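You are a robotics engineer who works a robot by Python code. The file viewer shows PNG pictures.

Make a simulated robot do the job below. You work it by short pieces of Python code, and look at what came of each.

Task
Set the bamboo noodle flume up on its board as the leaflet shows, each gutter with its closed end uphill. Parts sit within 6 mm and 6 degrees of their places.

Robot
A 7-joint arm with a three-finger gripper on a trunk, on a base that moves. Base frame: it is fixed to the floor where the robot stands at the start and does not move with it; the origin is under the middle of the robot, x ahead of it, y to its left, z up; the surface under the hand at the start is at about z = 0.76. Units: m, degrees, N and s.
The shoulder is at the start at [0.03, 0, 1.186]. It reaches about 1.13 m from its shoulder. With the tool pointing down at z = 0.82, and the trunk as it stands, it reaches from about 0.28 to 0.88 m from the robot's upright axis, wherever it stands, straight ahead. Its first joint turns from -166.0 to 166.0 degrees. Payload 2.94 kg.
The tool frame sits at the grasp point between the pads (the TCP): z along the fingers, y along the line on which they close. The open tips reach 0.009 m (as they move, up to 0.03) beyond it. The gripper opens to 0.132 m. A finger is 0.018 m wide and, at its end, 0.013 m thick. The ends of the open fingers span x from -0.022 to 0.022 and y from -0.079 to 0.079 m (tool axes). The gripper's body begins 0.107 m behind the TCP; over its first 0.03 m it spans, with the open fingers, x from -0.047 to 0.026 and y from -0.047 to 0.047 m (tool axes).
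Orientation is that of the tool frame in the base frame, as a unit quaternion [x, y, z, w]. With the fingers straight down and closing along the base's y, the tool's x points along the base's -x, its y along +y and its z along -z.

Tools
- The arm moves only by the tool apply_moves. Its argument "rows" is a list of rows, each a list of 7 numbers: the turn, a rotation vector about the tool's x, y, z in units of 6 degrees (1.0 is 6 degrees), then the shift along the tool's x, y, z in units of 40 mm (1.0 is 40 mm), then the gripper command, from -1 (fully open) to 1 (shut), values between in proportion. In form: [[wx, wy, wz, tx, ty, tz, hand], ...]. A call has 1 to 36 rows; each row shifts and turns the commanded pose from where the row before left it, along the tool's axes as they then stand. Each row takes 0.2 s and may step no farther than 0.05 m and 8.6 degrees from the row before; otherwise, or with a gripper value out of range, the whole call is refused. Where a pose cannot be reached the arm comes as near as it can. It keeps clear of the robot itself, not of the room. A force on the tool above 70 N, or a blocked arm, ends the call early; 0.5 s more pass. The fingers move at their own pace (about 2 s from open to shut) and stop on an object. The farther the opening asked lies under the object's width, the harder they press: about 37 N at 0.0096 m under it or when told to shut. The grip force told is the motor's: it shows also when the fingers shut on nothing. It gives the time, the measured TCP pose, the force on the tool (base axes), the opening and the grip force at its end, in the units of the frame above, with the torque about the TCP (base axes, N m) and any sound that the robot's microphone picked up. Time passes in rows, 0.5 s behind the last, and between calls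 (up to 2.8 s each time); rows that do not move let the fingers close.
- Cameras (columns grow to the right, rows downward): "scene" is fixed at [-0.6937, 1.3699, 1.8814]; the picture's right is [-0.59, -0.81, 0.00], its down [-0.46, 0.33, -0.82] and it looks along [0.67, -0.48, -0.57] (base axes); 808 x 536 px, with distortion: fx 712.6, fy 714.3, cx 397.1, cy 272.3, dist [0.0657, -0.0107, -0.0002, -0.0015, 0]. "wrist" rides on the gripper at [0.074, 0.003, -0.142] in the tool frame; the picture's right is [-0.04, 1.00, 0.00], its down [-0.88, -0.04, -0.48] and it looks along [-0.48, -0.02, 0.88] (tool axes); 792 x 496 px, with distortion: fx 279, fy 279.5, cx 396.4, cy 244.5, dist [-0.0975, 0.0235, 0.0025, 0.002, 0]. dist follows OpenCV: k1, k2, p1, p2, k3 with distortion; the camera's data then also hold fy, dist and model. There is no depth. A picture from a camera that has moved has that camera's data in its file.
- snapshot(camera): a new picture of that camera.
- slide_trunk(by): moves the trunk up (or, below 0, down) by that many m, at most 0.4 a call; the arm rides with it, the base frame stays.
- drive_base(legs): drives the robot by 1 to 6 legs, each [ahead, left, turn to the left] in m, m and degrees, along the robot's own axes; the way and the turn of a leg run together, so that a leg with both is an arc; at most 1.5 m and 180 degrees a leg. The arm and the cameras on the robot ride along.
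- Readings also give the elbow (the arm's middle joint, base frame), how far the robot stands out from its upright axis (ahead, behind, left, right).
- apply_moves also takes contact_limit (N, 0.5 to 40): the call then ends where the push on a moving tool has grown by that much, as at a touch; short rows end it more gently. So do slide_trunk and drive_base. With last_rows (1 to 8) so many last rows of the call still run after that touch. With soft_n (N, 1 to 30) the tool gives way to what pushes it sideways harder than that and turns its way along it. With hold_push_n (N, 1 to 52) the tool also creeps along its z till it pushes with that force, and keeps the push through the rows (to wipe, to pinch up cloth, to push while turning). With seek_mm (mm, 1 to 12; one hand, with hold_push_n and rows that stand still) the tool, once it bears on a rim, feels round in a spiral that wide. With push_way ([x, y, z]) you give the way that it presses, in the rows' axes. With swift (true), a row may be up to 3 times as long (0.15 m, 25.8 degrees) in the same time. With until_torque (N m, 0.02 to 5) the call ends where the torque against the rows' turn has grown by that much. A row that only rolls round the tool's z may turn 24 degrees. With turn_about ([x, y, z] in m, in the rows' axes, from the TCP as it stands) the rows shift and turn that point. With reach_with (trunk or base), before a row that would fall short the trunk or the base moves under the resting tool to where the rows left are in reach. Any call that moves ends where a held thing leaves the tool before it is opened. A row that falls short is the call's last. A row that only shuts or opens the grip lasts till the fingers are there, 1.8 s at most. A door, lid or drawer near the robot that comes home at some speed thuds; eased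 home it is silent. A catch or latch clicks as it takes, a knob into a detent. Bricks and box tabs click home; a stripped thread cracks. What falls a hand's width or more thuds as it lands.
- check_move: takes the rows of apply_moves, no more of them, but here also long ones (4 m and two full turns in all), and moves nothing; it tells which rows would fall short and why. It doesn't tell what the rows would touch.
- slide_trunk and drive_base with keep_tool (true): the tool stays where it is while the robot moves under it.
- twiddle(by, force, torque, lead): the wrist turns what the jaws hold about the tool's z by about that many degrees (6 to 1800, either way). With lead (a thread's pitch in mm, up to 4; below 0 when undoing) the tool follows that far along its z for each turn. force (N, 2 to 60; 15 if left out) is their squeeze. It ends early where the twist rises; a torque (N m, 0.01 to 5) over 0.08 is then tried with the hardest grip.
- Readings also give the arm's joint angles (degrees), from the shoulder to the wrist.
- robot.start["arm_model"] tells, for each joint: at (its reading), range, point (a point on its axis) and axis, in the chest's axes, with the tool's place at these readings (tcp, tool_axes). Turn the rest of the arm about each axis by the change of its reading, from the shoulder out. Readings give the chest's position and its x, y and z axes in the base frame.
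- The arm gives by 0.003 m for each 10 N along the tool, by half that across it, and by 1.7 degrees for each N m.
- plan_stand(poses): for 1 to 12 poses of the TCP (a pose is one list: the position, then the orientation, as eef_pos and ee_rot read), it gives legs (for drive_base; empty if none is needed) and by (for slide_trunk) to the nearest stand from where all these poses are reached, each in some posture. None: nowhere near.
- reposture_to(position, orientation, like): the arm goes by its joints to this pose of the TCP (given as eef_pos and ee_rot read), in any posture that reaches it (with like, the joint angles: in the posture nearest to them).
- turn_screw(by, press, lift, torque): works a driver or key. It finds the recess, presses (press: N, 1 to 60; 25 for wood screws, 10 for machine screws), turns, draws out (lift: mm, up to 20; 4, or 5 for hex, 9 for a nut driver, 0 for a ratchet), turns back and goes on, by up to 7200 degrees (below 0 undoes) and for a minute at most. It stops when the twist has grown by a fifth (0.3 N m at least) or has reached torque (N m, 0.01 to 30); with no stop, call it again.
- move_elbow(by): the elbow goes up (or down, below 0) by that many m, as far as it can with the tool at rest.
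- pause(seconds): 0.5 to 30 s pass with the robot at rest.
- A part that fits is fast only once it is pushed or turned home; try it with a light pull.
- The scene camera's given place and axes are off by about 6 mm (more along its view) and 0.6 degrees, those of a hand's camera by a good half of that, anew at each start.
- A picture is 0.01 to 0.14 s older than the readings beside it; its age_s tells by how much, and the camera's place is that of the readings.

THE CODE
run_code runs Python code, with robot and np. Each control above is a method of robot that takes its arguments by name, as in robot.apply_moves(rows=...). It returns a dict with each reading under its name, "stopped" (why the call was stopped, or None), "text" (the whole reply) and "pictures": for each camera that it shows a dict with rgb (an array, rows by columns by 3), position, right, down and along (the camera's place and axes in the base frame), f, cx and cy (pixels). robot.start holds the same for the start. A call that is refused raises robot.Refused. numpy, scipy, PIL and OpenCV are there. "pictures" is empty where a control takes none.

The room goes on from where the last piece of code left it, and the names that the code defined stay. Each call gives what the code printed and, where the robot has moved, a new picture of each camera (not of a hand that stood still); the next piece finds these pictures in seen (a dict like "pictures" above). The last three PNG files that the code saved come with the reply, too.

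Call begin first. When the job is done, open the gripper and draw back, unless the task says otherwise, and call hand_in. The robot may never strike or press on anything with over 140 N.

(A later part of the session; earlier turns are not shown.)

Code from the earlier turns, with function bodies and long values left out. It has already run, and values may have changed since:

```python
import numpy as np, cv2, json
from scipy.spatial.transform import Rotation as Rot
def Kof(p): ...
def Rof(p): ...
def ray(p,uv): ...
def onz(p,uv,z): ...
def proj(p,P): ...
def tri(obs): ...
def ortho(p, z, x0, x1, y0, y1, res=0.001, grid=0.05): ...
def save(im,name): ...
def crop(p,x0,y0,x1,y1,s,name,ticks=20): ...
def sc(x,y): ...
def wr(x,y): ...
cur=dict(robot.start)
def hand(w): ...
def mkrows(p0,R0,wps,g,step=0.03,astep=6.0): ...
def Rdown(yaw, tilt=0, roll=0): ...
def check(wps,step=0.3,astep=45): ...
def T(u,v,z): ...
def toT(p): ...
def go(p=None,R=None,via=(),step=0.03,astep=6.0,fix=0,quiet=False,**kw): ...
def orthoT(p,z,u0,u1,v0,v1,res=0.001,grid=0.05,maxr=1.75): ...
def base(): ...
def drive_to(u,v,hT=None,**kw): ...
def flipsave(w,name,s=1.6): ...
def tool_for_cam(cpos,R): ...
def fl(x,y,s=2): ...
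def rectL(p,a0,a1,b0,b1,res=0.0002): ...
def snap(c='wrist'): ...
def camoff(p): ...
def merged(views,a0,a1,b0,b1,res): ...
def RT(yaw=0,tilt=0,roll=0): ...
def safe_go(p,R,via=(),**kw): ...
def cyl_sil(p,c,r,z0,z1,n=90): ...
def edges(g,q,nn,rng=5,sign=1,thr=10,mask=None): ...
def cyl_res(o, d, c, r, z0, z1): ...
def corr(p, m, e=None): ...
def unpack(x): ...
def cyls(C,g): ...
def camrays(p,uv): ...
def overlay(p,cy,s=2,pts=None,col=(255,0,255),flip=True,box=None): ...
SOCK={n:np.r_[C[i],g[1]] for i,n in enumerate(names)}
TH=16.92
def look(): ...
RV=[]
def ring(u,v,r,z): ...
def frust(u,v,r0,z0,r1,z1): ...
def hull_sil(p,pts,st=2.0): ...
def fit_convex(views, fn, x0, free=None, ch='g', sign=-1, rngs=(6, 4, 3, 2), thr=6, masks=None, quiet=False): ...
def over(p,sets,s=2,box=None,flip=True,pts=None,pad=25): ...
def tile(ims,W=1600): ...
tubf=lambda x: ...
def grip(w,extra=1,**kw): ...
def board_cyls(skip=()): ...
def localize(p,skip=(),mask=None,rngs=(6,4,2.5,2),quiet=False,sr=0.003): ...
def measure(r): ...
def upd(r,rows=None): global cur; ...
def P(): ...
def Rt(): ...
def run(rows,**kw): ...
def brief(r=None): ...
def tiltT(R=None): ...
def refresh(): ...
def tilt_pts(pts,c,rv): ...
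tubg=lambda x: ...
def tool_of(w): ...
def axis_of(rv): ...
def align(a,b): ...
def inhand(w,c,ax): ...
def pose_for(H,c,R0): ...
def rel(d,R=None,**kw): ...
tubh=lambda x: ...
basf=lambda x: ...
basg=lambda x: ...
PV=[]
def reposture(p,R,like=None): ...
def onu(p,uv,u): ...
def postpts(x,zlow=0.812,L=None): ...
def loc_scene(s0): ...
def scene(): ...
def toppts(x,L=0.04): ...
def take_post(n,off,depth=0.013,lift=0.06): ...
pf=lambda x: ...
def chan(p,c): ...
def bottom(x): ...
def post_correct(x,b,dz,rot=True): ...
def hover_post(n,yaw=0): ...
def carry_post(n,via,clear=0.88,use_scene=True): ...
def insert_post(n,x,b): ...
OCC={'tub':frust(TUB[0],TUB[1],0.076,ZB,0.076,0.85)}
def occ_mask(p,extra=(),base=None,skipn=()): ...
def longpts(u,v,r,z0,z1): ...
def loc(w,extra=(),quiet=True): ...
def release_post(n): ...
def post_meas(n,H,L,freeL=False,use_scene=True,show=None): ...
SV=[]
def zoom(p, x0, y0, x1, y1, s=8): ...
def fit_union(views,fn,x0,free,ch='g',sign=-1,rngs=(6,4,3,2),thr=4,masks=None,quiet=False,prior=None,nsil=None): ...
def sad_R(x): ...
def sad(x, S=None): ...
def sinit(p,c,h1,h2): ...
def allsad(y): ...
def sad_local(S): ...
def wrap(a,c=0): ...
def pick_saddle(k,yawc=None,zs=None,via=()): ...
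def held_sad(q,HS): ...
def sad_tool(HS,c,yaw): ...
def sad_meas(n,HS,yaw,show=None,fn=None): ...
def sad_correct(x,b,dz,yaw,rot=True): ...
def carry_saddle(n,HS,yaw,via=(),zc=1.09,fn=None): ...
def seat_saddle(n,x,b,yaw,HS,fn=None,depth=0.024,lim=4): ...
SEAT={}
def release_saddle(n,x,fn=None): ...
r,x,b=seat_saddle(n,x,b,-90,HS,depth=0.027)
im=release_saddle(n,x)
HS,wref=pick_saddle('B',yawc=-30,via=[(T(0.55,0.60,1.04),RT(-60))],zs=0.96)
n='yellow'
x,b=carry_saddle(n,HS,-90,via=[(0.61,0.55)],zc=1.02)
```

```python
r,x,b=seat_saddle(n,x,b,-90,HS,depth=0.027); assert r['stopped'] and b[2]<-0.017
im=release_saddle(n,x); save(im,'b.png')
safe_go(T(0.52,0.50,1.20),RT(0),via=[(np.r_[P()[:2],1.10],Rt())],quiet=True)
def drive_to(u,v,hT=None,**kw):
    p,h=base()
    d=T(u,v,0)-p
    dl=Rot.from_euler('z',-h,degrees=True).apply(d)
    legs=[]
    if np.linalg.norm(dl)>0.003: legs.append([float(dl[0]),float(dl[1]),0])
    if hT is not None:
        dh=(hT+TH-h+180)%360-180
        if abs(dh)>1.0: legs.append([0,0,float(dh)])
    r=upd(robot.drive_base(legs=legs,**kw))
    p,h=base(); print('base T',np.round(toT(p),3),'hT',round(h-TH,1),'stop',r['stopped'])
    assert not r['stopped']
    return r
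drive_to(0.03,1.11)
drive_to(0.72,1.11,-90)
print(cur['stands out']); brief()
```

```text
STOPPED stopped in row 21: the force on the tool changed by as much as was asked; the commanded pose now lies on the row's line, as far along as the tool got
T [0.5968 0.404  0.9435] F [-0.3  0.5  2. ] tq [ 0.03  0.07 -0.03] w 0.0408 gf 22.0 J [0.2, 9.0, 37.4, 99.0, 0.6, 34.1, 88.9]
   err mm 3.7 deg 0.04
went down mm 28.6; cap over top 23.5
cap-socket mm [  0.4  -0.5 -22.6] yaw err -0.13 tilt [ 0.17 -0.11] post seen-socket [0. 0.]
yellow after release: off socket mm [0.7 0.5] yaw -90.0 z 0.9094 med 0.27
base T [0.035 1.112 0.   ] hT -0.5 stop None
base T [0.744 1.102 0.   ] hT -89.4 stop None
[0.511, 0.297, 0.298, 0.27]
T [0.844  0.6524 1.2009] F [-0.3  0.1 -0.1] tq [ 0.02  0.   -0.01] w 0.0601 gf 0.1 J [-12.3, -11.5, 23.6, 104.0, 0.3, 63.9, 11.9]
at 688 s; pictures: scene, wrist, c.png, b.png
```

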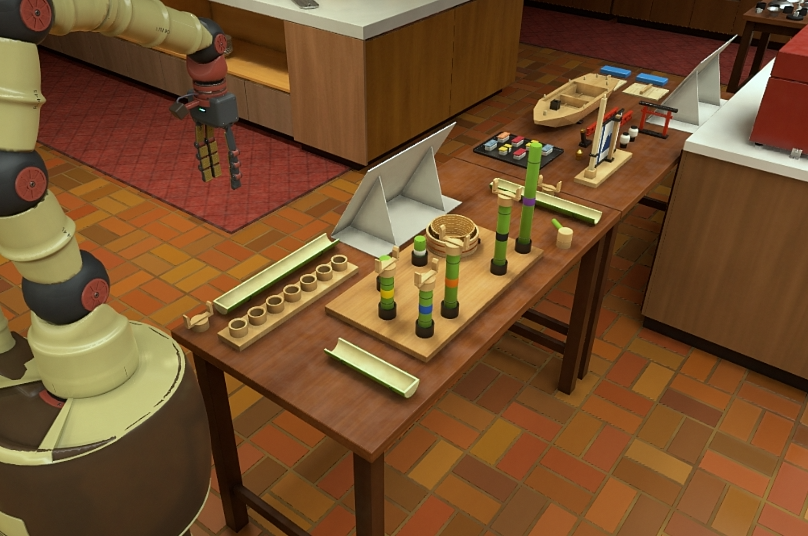

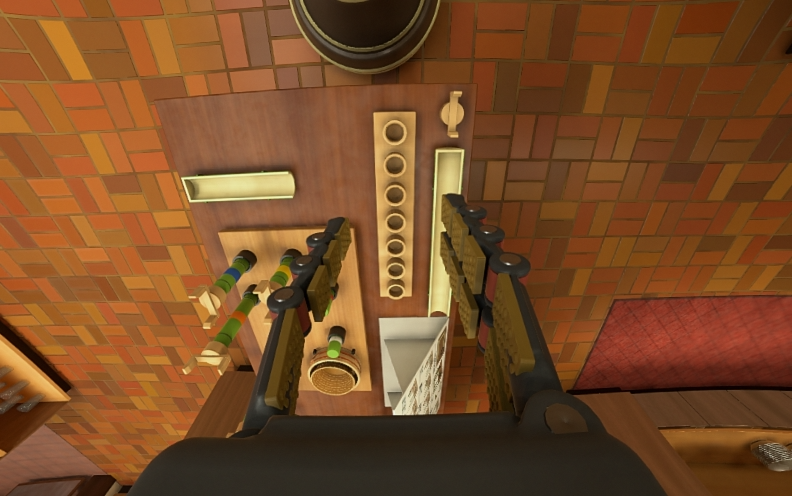

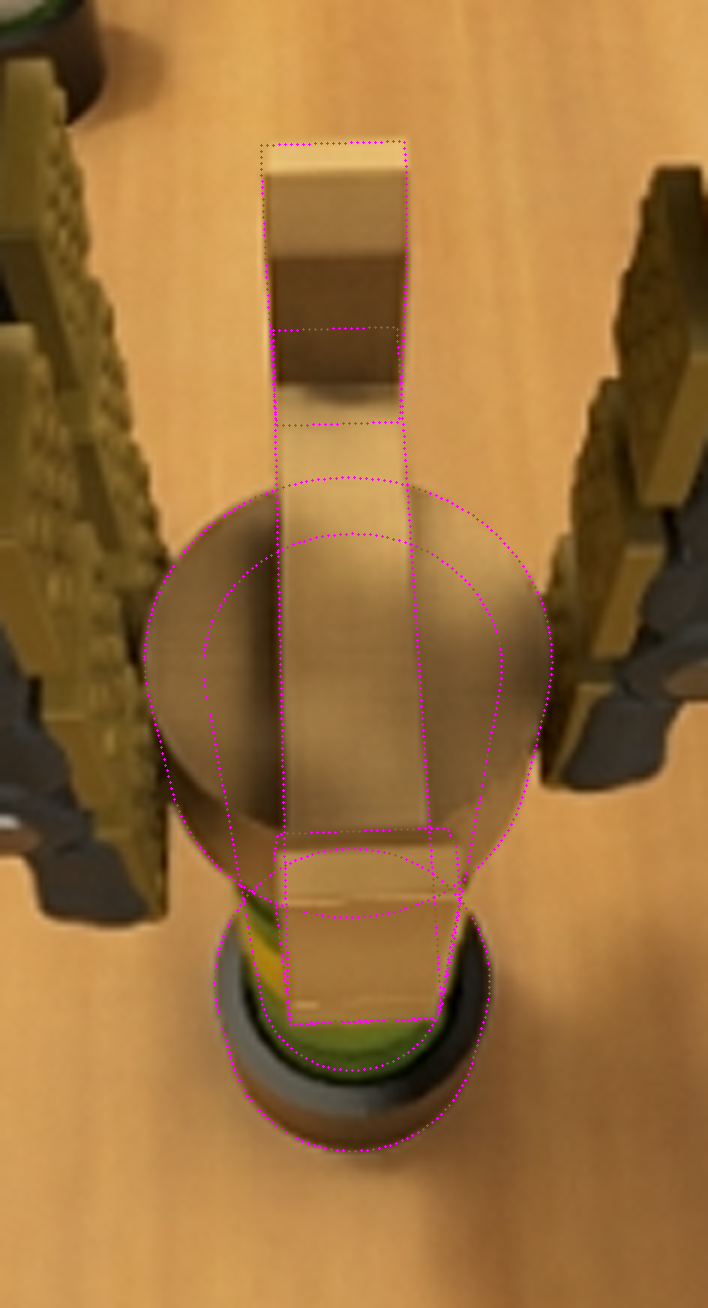

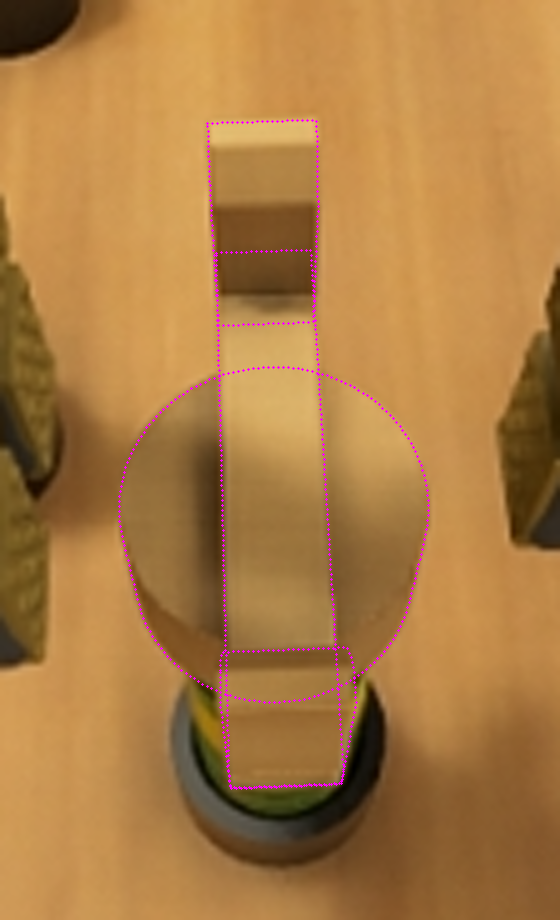

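```python
grip(0.132,1)
GV=[]
for (u,v,z,yaw,tl) in [(0.94,0.42,0.98,-90,-5),(0.90,0.36,0.90,-90,-8),(0.92,0.56,0.88,-90,-5),(0.90,0.46,0.92,-160,0)]:
    safe_go(T(u,v,z),RT(yaw,tl),quiet=True); GV.append(loc(refresh(),quiet=False))
HS,wref=pick_saddle('E',yawc=-90,zs=0.92)
n='red'
x,b=carry_saddle(n,HS,-180,via=[(0.85,0.45),(0.76,0.34)],zc=0.96)
flipsave(GV[3],'a.png',2)
```

```text
loc: cam shift T mm [ 0.5 -1.6  0. ] rot T deg [ 0.03 -0.02 -0.01] tcp-eef [ 1.3 -1.   0.9] n 180 med 0.08
T [0.898  0.3583 0.8976] F [-0.4 -1.1  0.4] tq [-0.04  0.02 -0.03] w 0.1315 gf 0.1 J [-10.7, 50.2, 19.5, 54.6, 2.0, 62.9, 10.4]
   err mm 3.5 deg 0.19
loc: cam shift T mm [ 1.1 -0.1 -0.1] rot T deg [ 0.17 -0.09  0.03] tcp-eef [0.4 0.3 0.3] n 261 med 0.07
loc: cam shift T mm [ 0.9  0.1 -0.1] rot T deg [ 0.   -0.03  0.07] tcp-eef [ 0.5  0.3 -0.1] n 117 med 0.07
T [0.9021 0.4576 0.9186] F [ 0.7  0.2 -0.3] tq [ 0.01  0.04 -0.02] w 0.1315 gf 0.0 J [-13.6, 28.2, 30.4, 78.2, -0.2, 43.1, 84.2]
   err mm 3.4 deg 0.39
loc: cam shift T mm [-0.2 -0.7  0.4] rot T deg [-0.    0.01  0.  ] tcp-eef [-1.2  0.6  0.5] n 112 med 0.11
[ 0.9524  0.7029  0.761  -1.5919  0.      0.    ] n 222 med px 0.11
offset [ 0.7 -0.5  0. ] dyaw 1.0
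T [0.9525 0.7032 0.7959] F [-0.5 -0.4 -0.1] tq [ 0.01 -0.04 -0.02] w 0.0409 gf 23.9 J [-28.7, 16.5, 48.5, 101.3, -1.4, 13.5, 32.0]
[ 0.9536  0.7023  0.7806 -1.6037  0.      0.    ] n 224 med px 0.25
[ 0.9538  0.7023  0.781  -1.6054 -0.0074 -0.0062] n 223 med px 0.17
inhand mm [-0.6  0.4 34.7] 6dof diff mm [ 0.2 -0.   0.4] deg [-0.1 -0.4 -0.4]
cap-socket mm [-0.9 -0.8 14.7] yaw err 0.39 tilt [0.03 0.07] post seen-socket [0. 0.]
cap-socket mm [ 0.2 -0.4  8.9] yaw err 359.88 tilt [0.19 0.1 ] post seen-socket [0. 0.]
cap-socket mm [-0.1  0.9  5.6] yaw err 359.90 tilt [ 0.16 -0.02] post seen-socket [0. 0.]
at 722 s; pictures: scene, wrist, b.png, c.png, a.png
```

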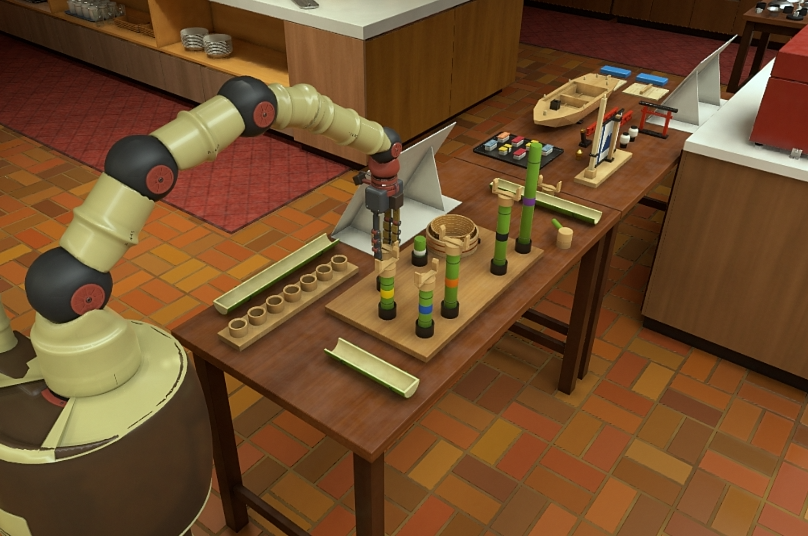

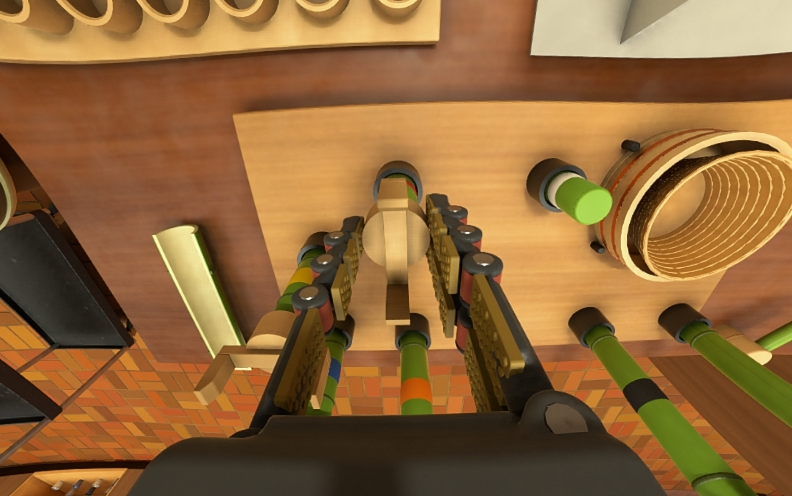

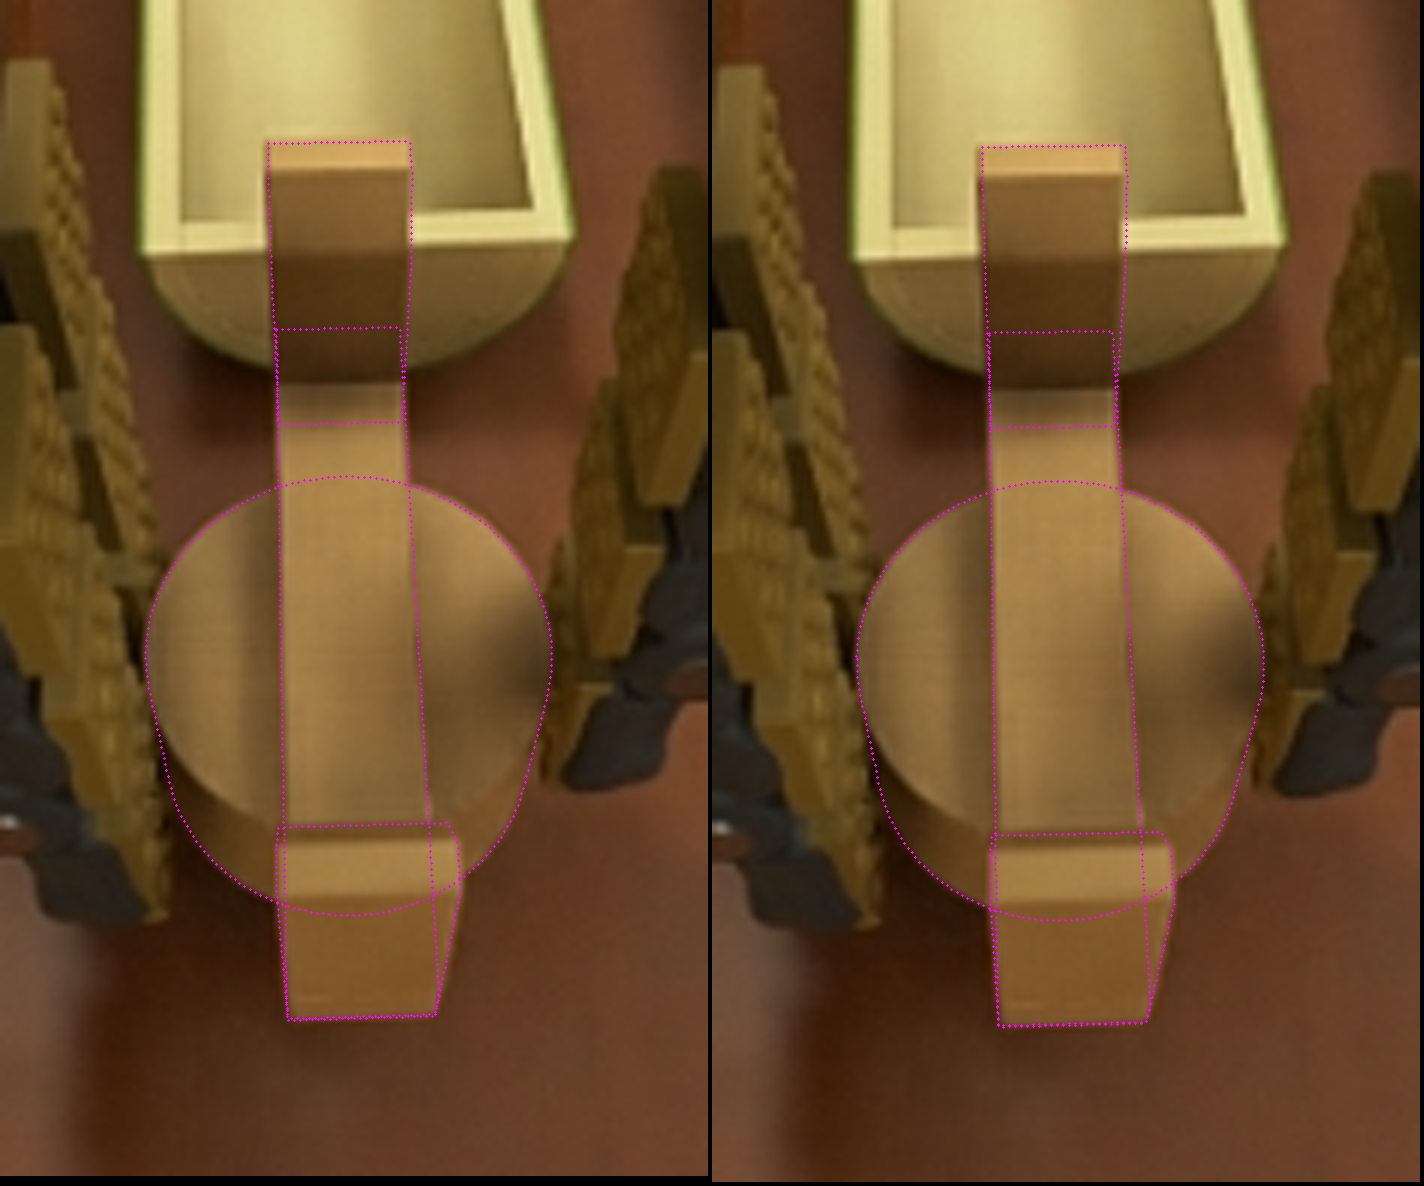

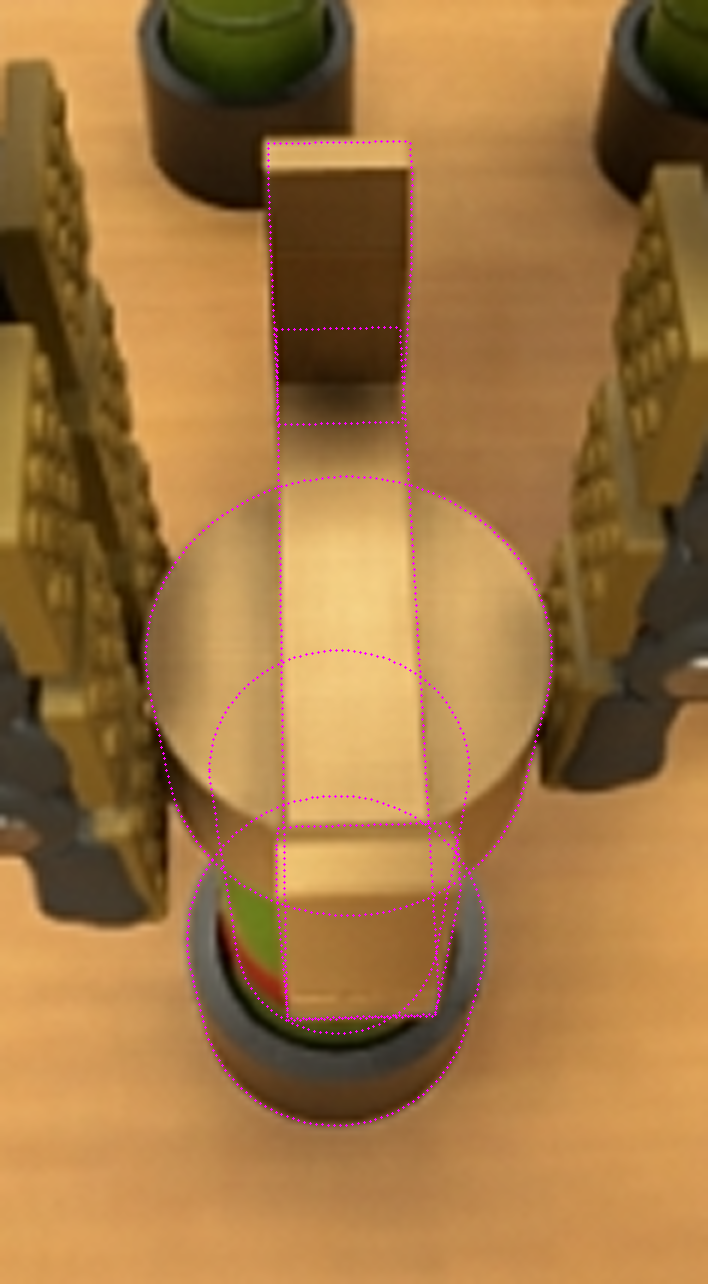

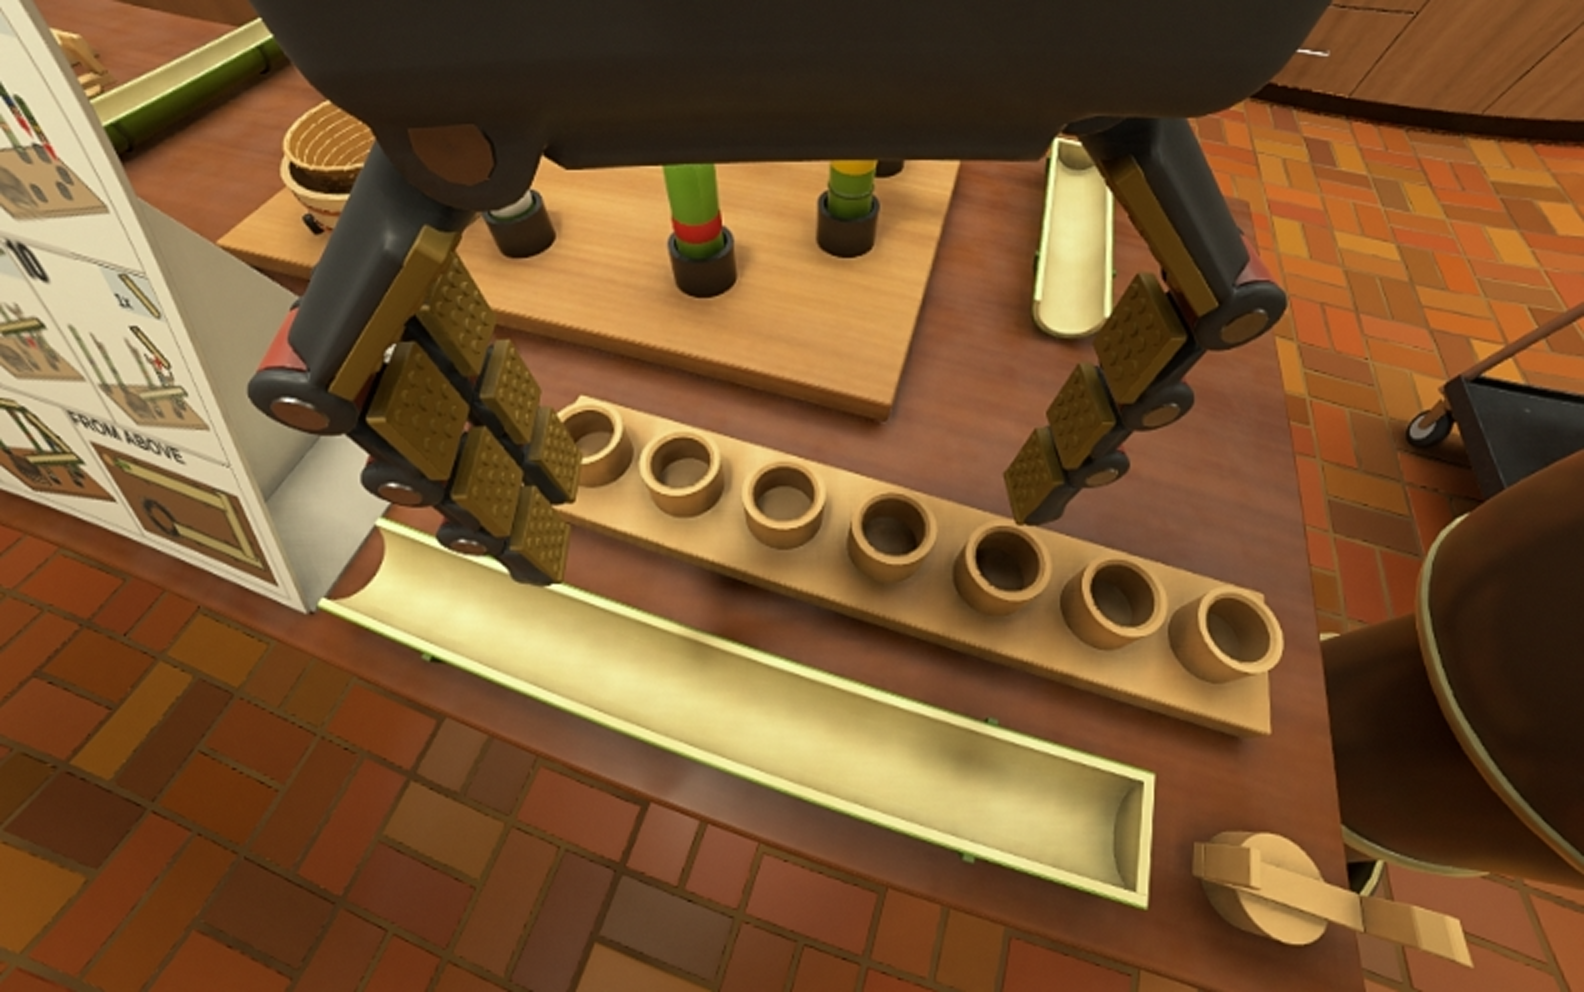

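```python
r,x,b=seat_saddle(n,x,b,-180,HS,depth=0.027); assert r['stopped'] and b[2]<-0.017
im=release_saddle(n,x); save(im,'b.png')
safe_go(T(0.80,0.65,1.22),RT(-90),via=[(T(0.72,0.36,1.08),RT(-170))],quiet=True)
# gutter model: x = u,v,z of the rim plane's middle, yaw (closed -> open end), pitch (down), roll, L, R
_ph=np.linspace(0,np.pi,25)
def gut_R(x): return Rot.from_euler('z',np.radians(TH)+x[3])*Rot.from_euler('y',x[4])*Rot.from_euler('x',x[5])
def gut_pts(x,loc_): return gut_R(x).apply(np.array(loc_,float))+T(*x[:3])
def gut_rim(x):
    L,R=x[6],x[7]; s=np.linspace(-L/2,L/2,16)
    return gut_pts(x,[[a,b,0] for a in s for b in (-R,R)])
def gut_outline(x,step=0.004):
    L,R=x[6],x[7]; s=np.arange(-L/2,L/2,step); t=np.arange(-R,R,step)
    return gut_pts(x,[[a,b,0] for a in s for b in (-R,R,-R+0.004,R-0.004)]+[[-L/2,b,0] for b in t]+[[L/2,R*np.cos(p),-R*np.sin(p)] for p in _ph])
for nm,obs in {'long closed in':[(GV[3],fl(1154,773)),(PV[6],fl(783,524))],'long closed out':[(GV[3],fl(1146,908)),(SV[2],fl(809,217))],'long open out':[(GV[3],fl(317,606)),(SV[2],fl(1360,229))],'long open in':[(GV[3],fl(381,518)),(SV[2],fl(1399,279))],
   'short closed L':[(SV[4],fl(982,774)),(SV[6],fl(15,876))],'short open L':[(SV[4],fl(915,295)),(SV[6],fl(638,698))],'short open R':[(SV[4],fl(1015,294)),(SV[6],fl(662,841))],
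   'mid closed L':[(RV[2],fl(720,731)),(RV[5],fl(586,531))],'mid closed R':[(RV[2],fl(832,728)),(RV[5],fl(633,464))]}.items():
    X,e=tri(obs); print(nm,np.round(toT(X),4),e)
save(tile([orthoT(GV[3],0.788,0.90,0.99,0.20,0.68,0.0003,0.02),orthoT(GV[0],0.788,0.90,0.99,0.20,0.68,0.0003,0.02),orthoT(GV[1],0.788,0.90,0.99,0.20,0.68,0.0003,0.02)]),'a.png')
```

```text
STOPPED stopped in row 22: the force on the tool changed by as much as was asked; the commanded pose now lies on the row's line, as far along as the tool got
T [0.6742 0.3169 0.8917] F [ 0.3 -0.2 -0.1] tq [ 0.01 -0.02 -0.03] w 0.0409 gf 23.5 J [6.0, 49.3, 20.7, 55.3, -0.2, 54.8, 84.3]
   err mm 4.8 deg 0.02
went down mm 28.2; cap over top 22.6
cap-socket mm [ -0.   -0.7 -22.8] yaw err 359.90 tilt [0.16 0.02] post seen-socket [0. 0.]
red after release: off socket mm [-0.2  0.2] yaw 180.3 z 0.8562 med 0.21
T [0.804  0.6514 1.2195] F [-0.  -0.8  0. ] tq [0.   0.   0.02] w 0.06 gf 0.1 J [-7.0, -13.0, 22.8, 103.9, 0.2, 66.0, 8.0]
   err mm 4.3 deg 0.53
long closed in [0.9203 0.6402 0.7897] [array([0.1, 0.1]), array([0., 0.])]
long closed out [0.9762 0.6391 0.7919] [array([-0.7, -0.5]), array([-0.3, -0.3])]
long open out [0.9735 0.2182 0.7912] [array([0.8, 0.8]), array([ 1. , -0.2])]
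long open in [0.9182 0.2197 0.7908] [array([0.4, 0.5]), array([ 0.6, -0.1])]
short closed L [0.3919 0.6084 0.7914] [array([-0.2, -0.1]), array([-0.5,  0.4])]
short open L [0.6278 0.6074 0.7917] [array([0.1, 0.1]), array([ 0.1, -0.2])]
short open R [0.627  0.5519 0.7925] [array([0.3, 0.1]), array([ 0.2, -0.6])]
mid closed L [ 0.7542 -0.3412  0.7947] [array([-0.5, -0.6]), array([ 0.6, -0.1])]
mid closed R [ 0.7541 -0.3982  0.7918] [array([-0.2, -0.3]), array([ 0.3, -0.1])]
at 738 s; pictures: scene, wrist, c.png, b.png, a.png
```

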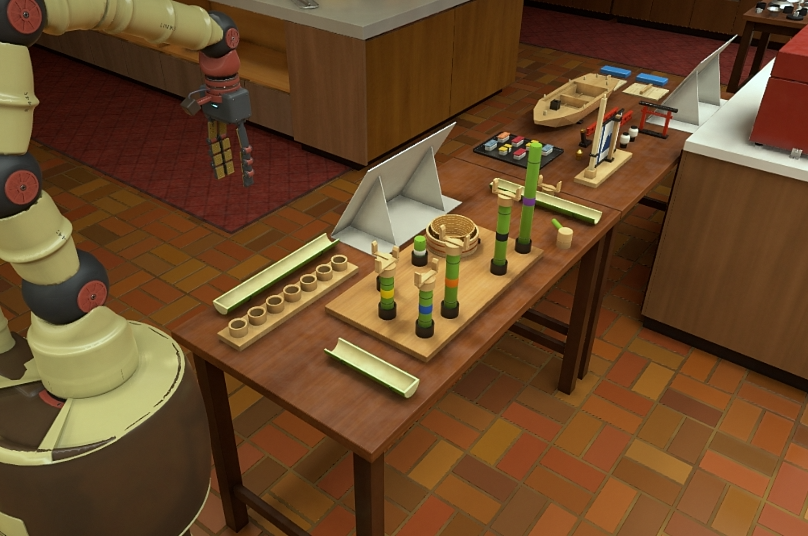

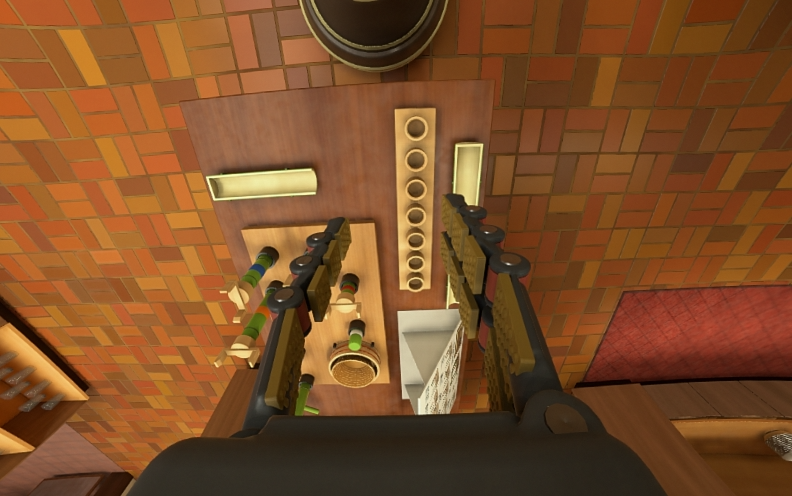

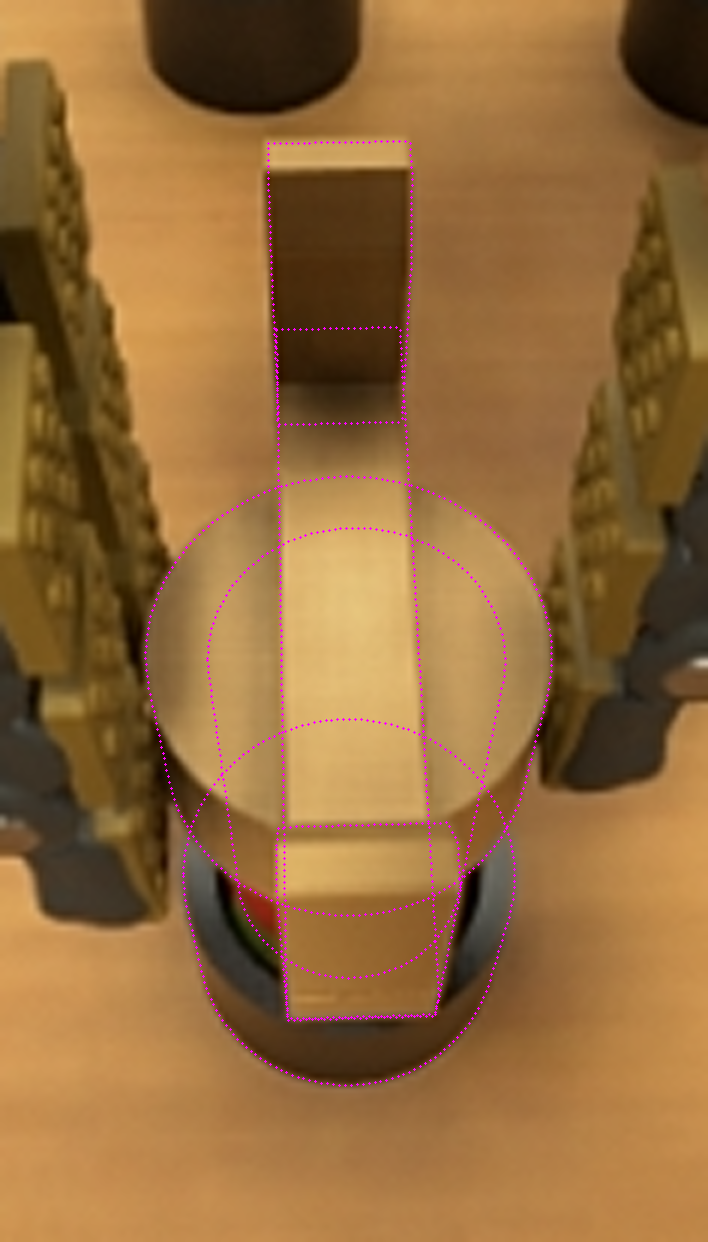

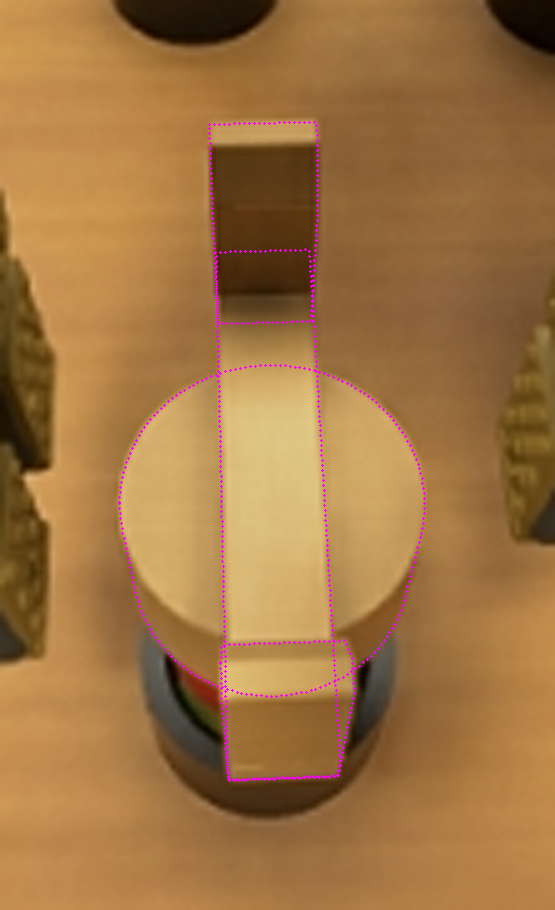

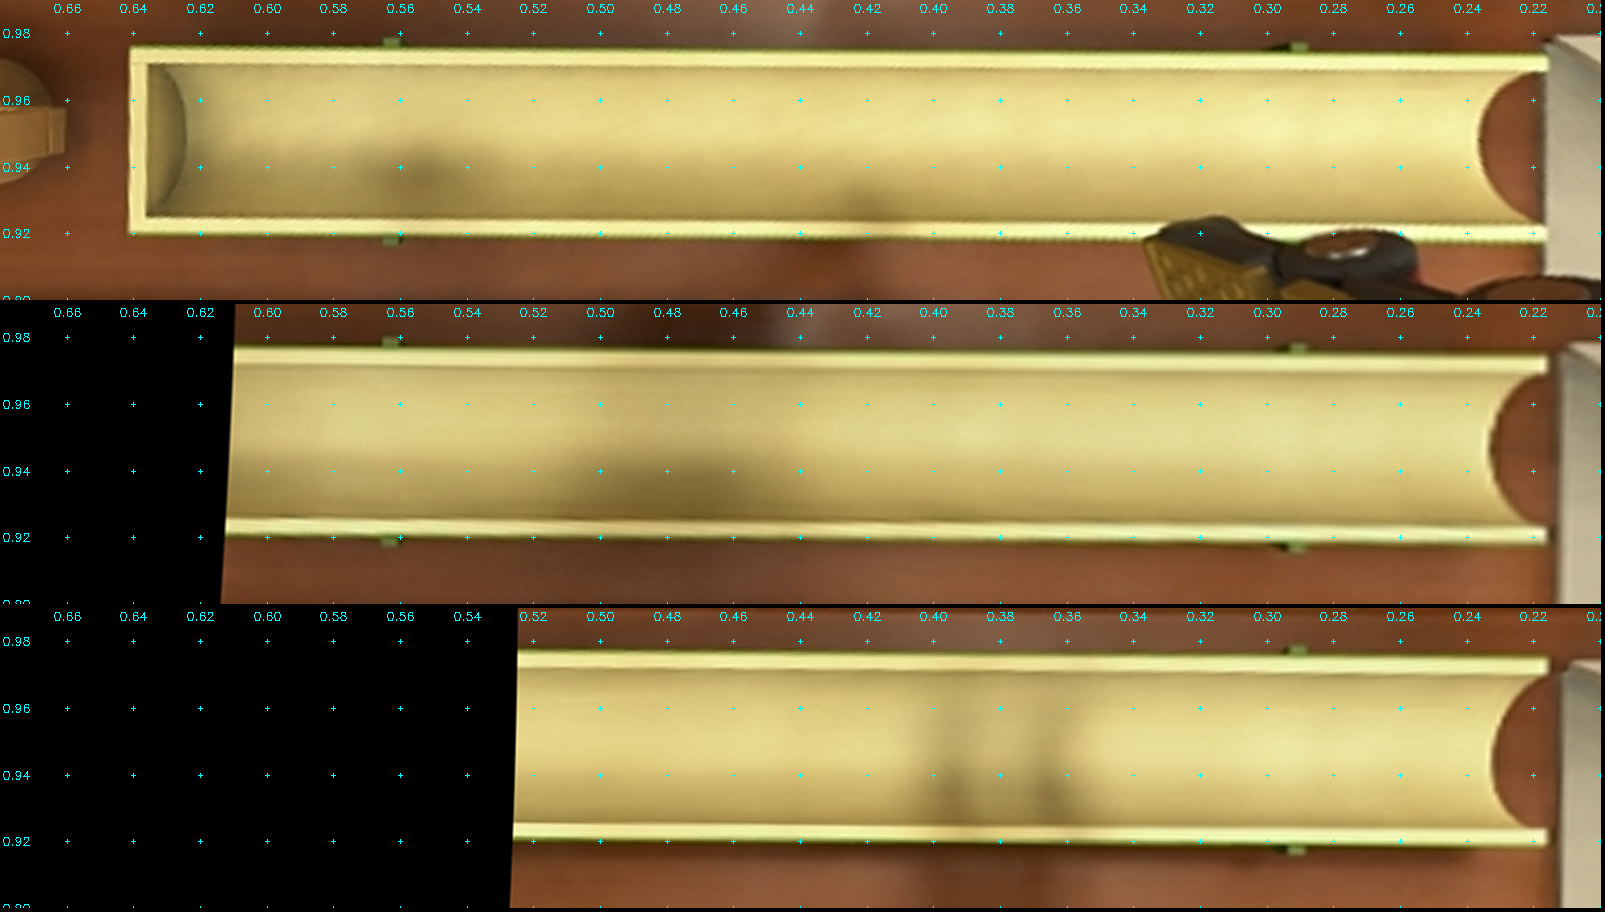

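```python
drive_to(0.744,1.12,0)
drive_to(0.02,1.11,0)
drive_to(0.04,-0.26,0)
grip(0.132,1)
RV2=[]
for (u,v,z,yaw,tl) in [(0.58,-0.33,1.0,0,-5),(0.62,-0.38,0.90,0,-5),(0.50,-0.33,0.90,0,-5),(0.58,-0.33,0.92,-80,0)]:
    safe_go(T(u,v,z),RT(yaw,tl),via=[(T(0.55,-0.3,1.2),RT(0))] if z==1.0 else [],quiet=True); RV2.append(loc(refresh(),quiet=False))
flipsave(RV2[1],'b.png',2)
save(tile([np.ascontiguousarray(np.rot90(orthoT(p,0.791,0.36,0.78,-0.47,-0.33,0.0003,0.02))) for p in (RV2[0],RV2[1],RV2[3])]),'a.png')
```

```text
base T [0.743 1.125 0.   ] hT 0.5 stop None
base T [-0.003  1.103  0.   ] hT 0.8 stop None
base T [ 0.029 -0.271  0.   ] hT -0.7 stop None
loc: cam shift T mm [-0.4 -0.4  0.7] rot T deg [ 0.    0.01 -0.05] tcp-eef [ 0.2  0.8 -0.5] n 83 med 0.07
loc: cam shift T mm [0.9 0.5 0.4] rot T deg [ 0.01 -0.01 -0.02] tcp-eef [1.4 1.  0.3] n 54 med 0.04
loc: cam shift T mm [ 0.9 -0.5 -0.1] rot T deg [-0.01 -0.01 -0.01] tcp-eef [0.4 0.3 0.5] n 79 med 0.05
no board edges
at 766 s; pictures: scene, wrist, b.png, a.png
```

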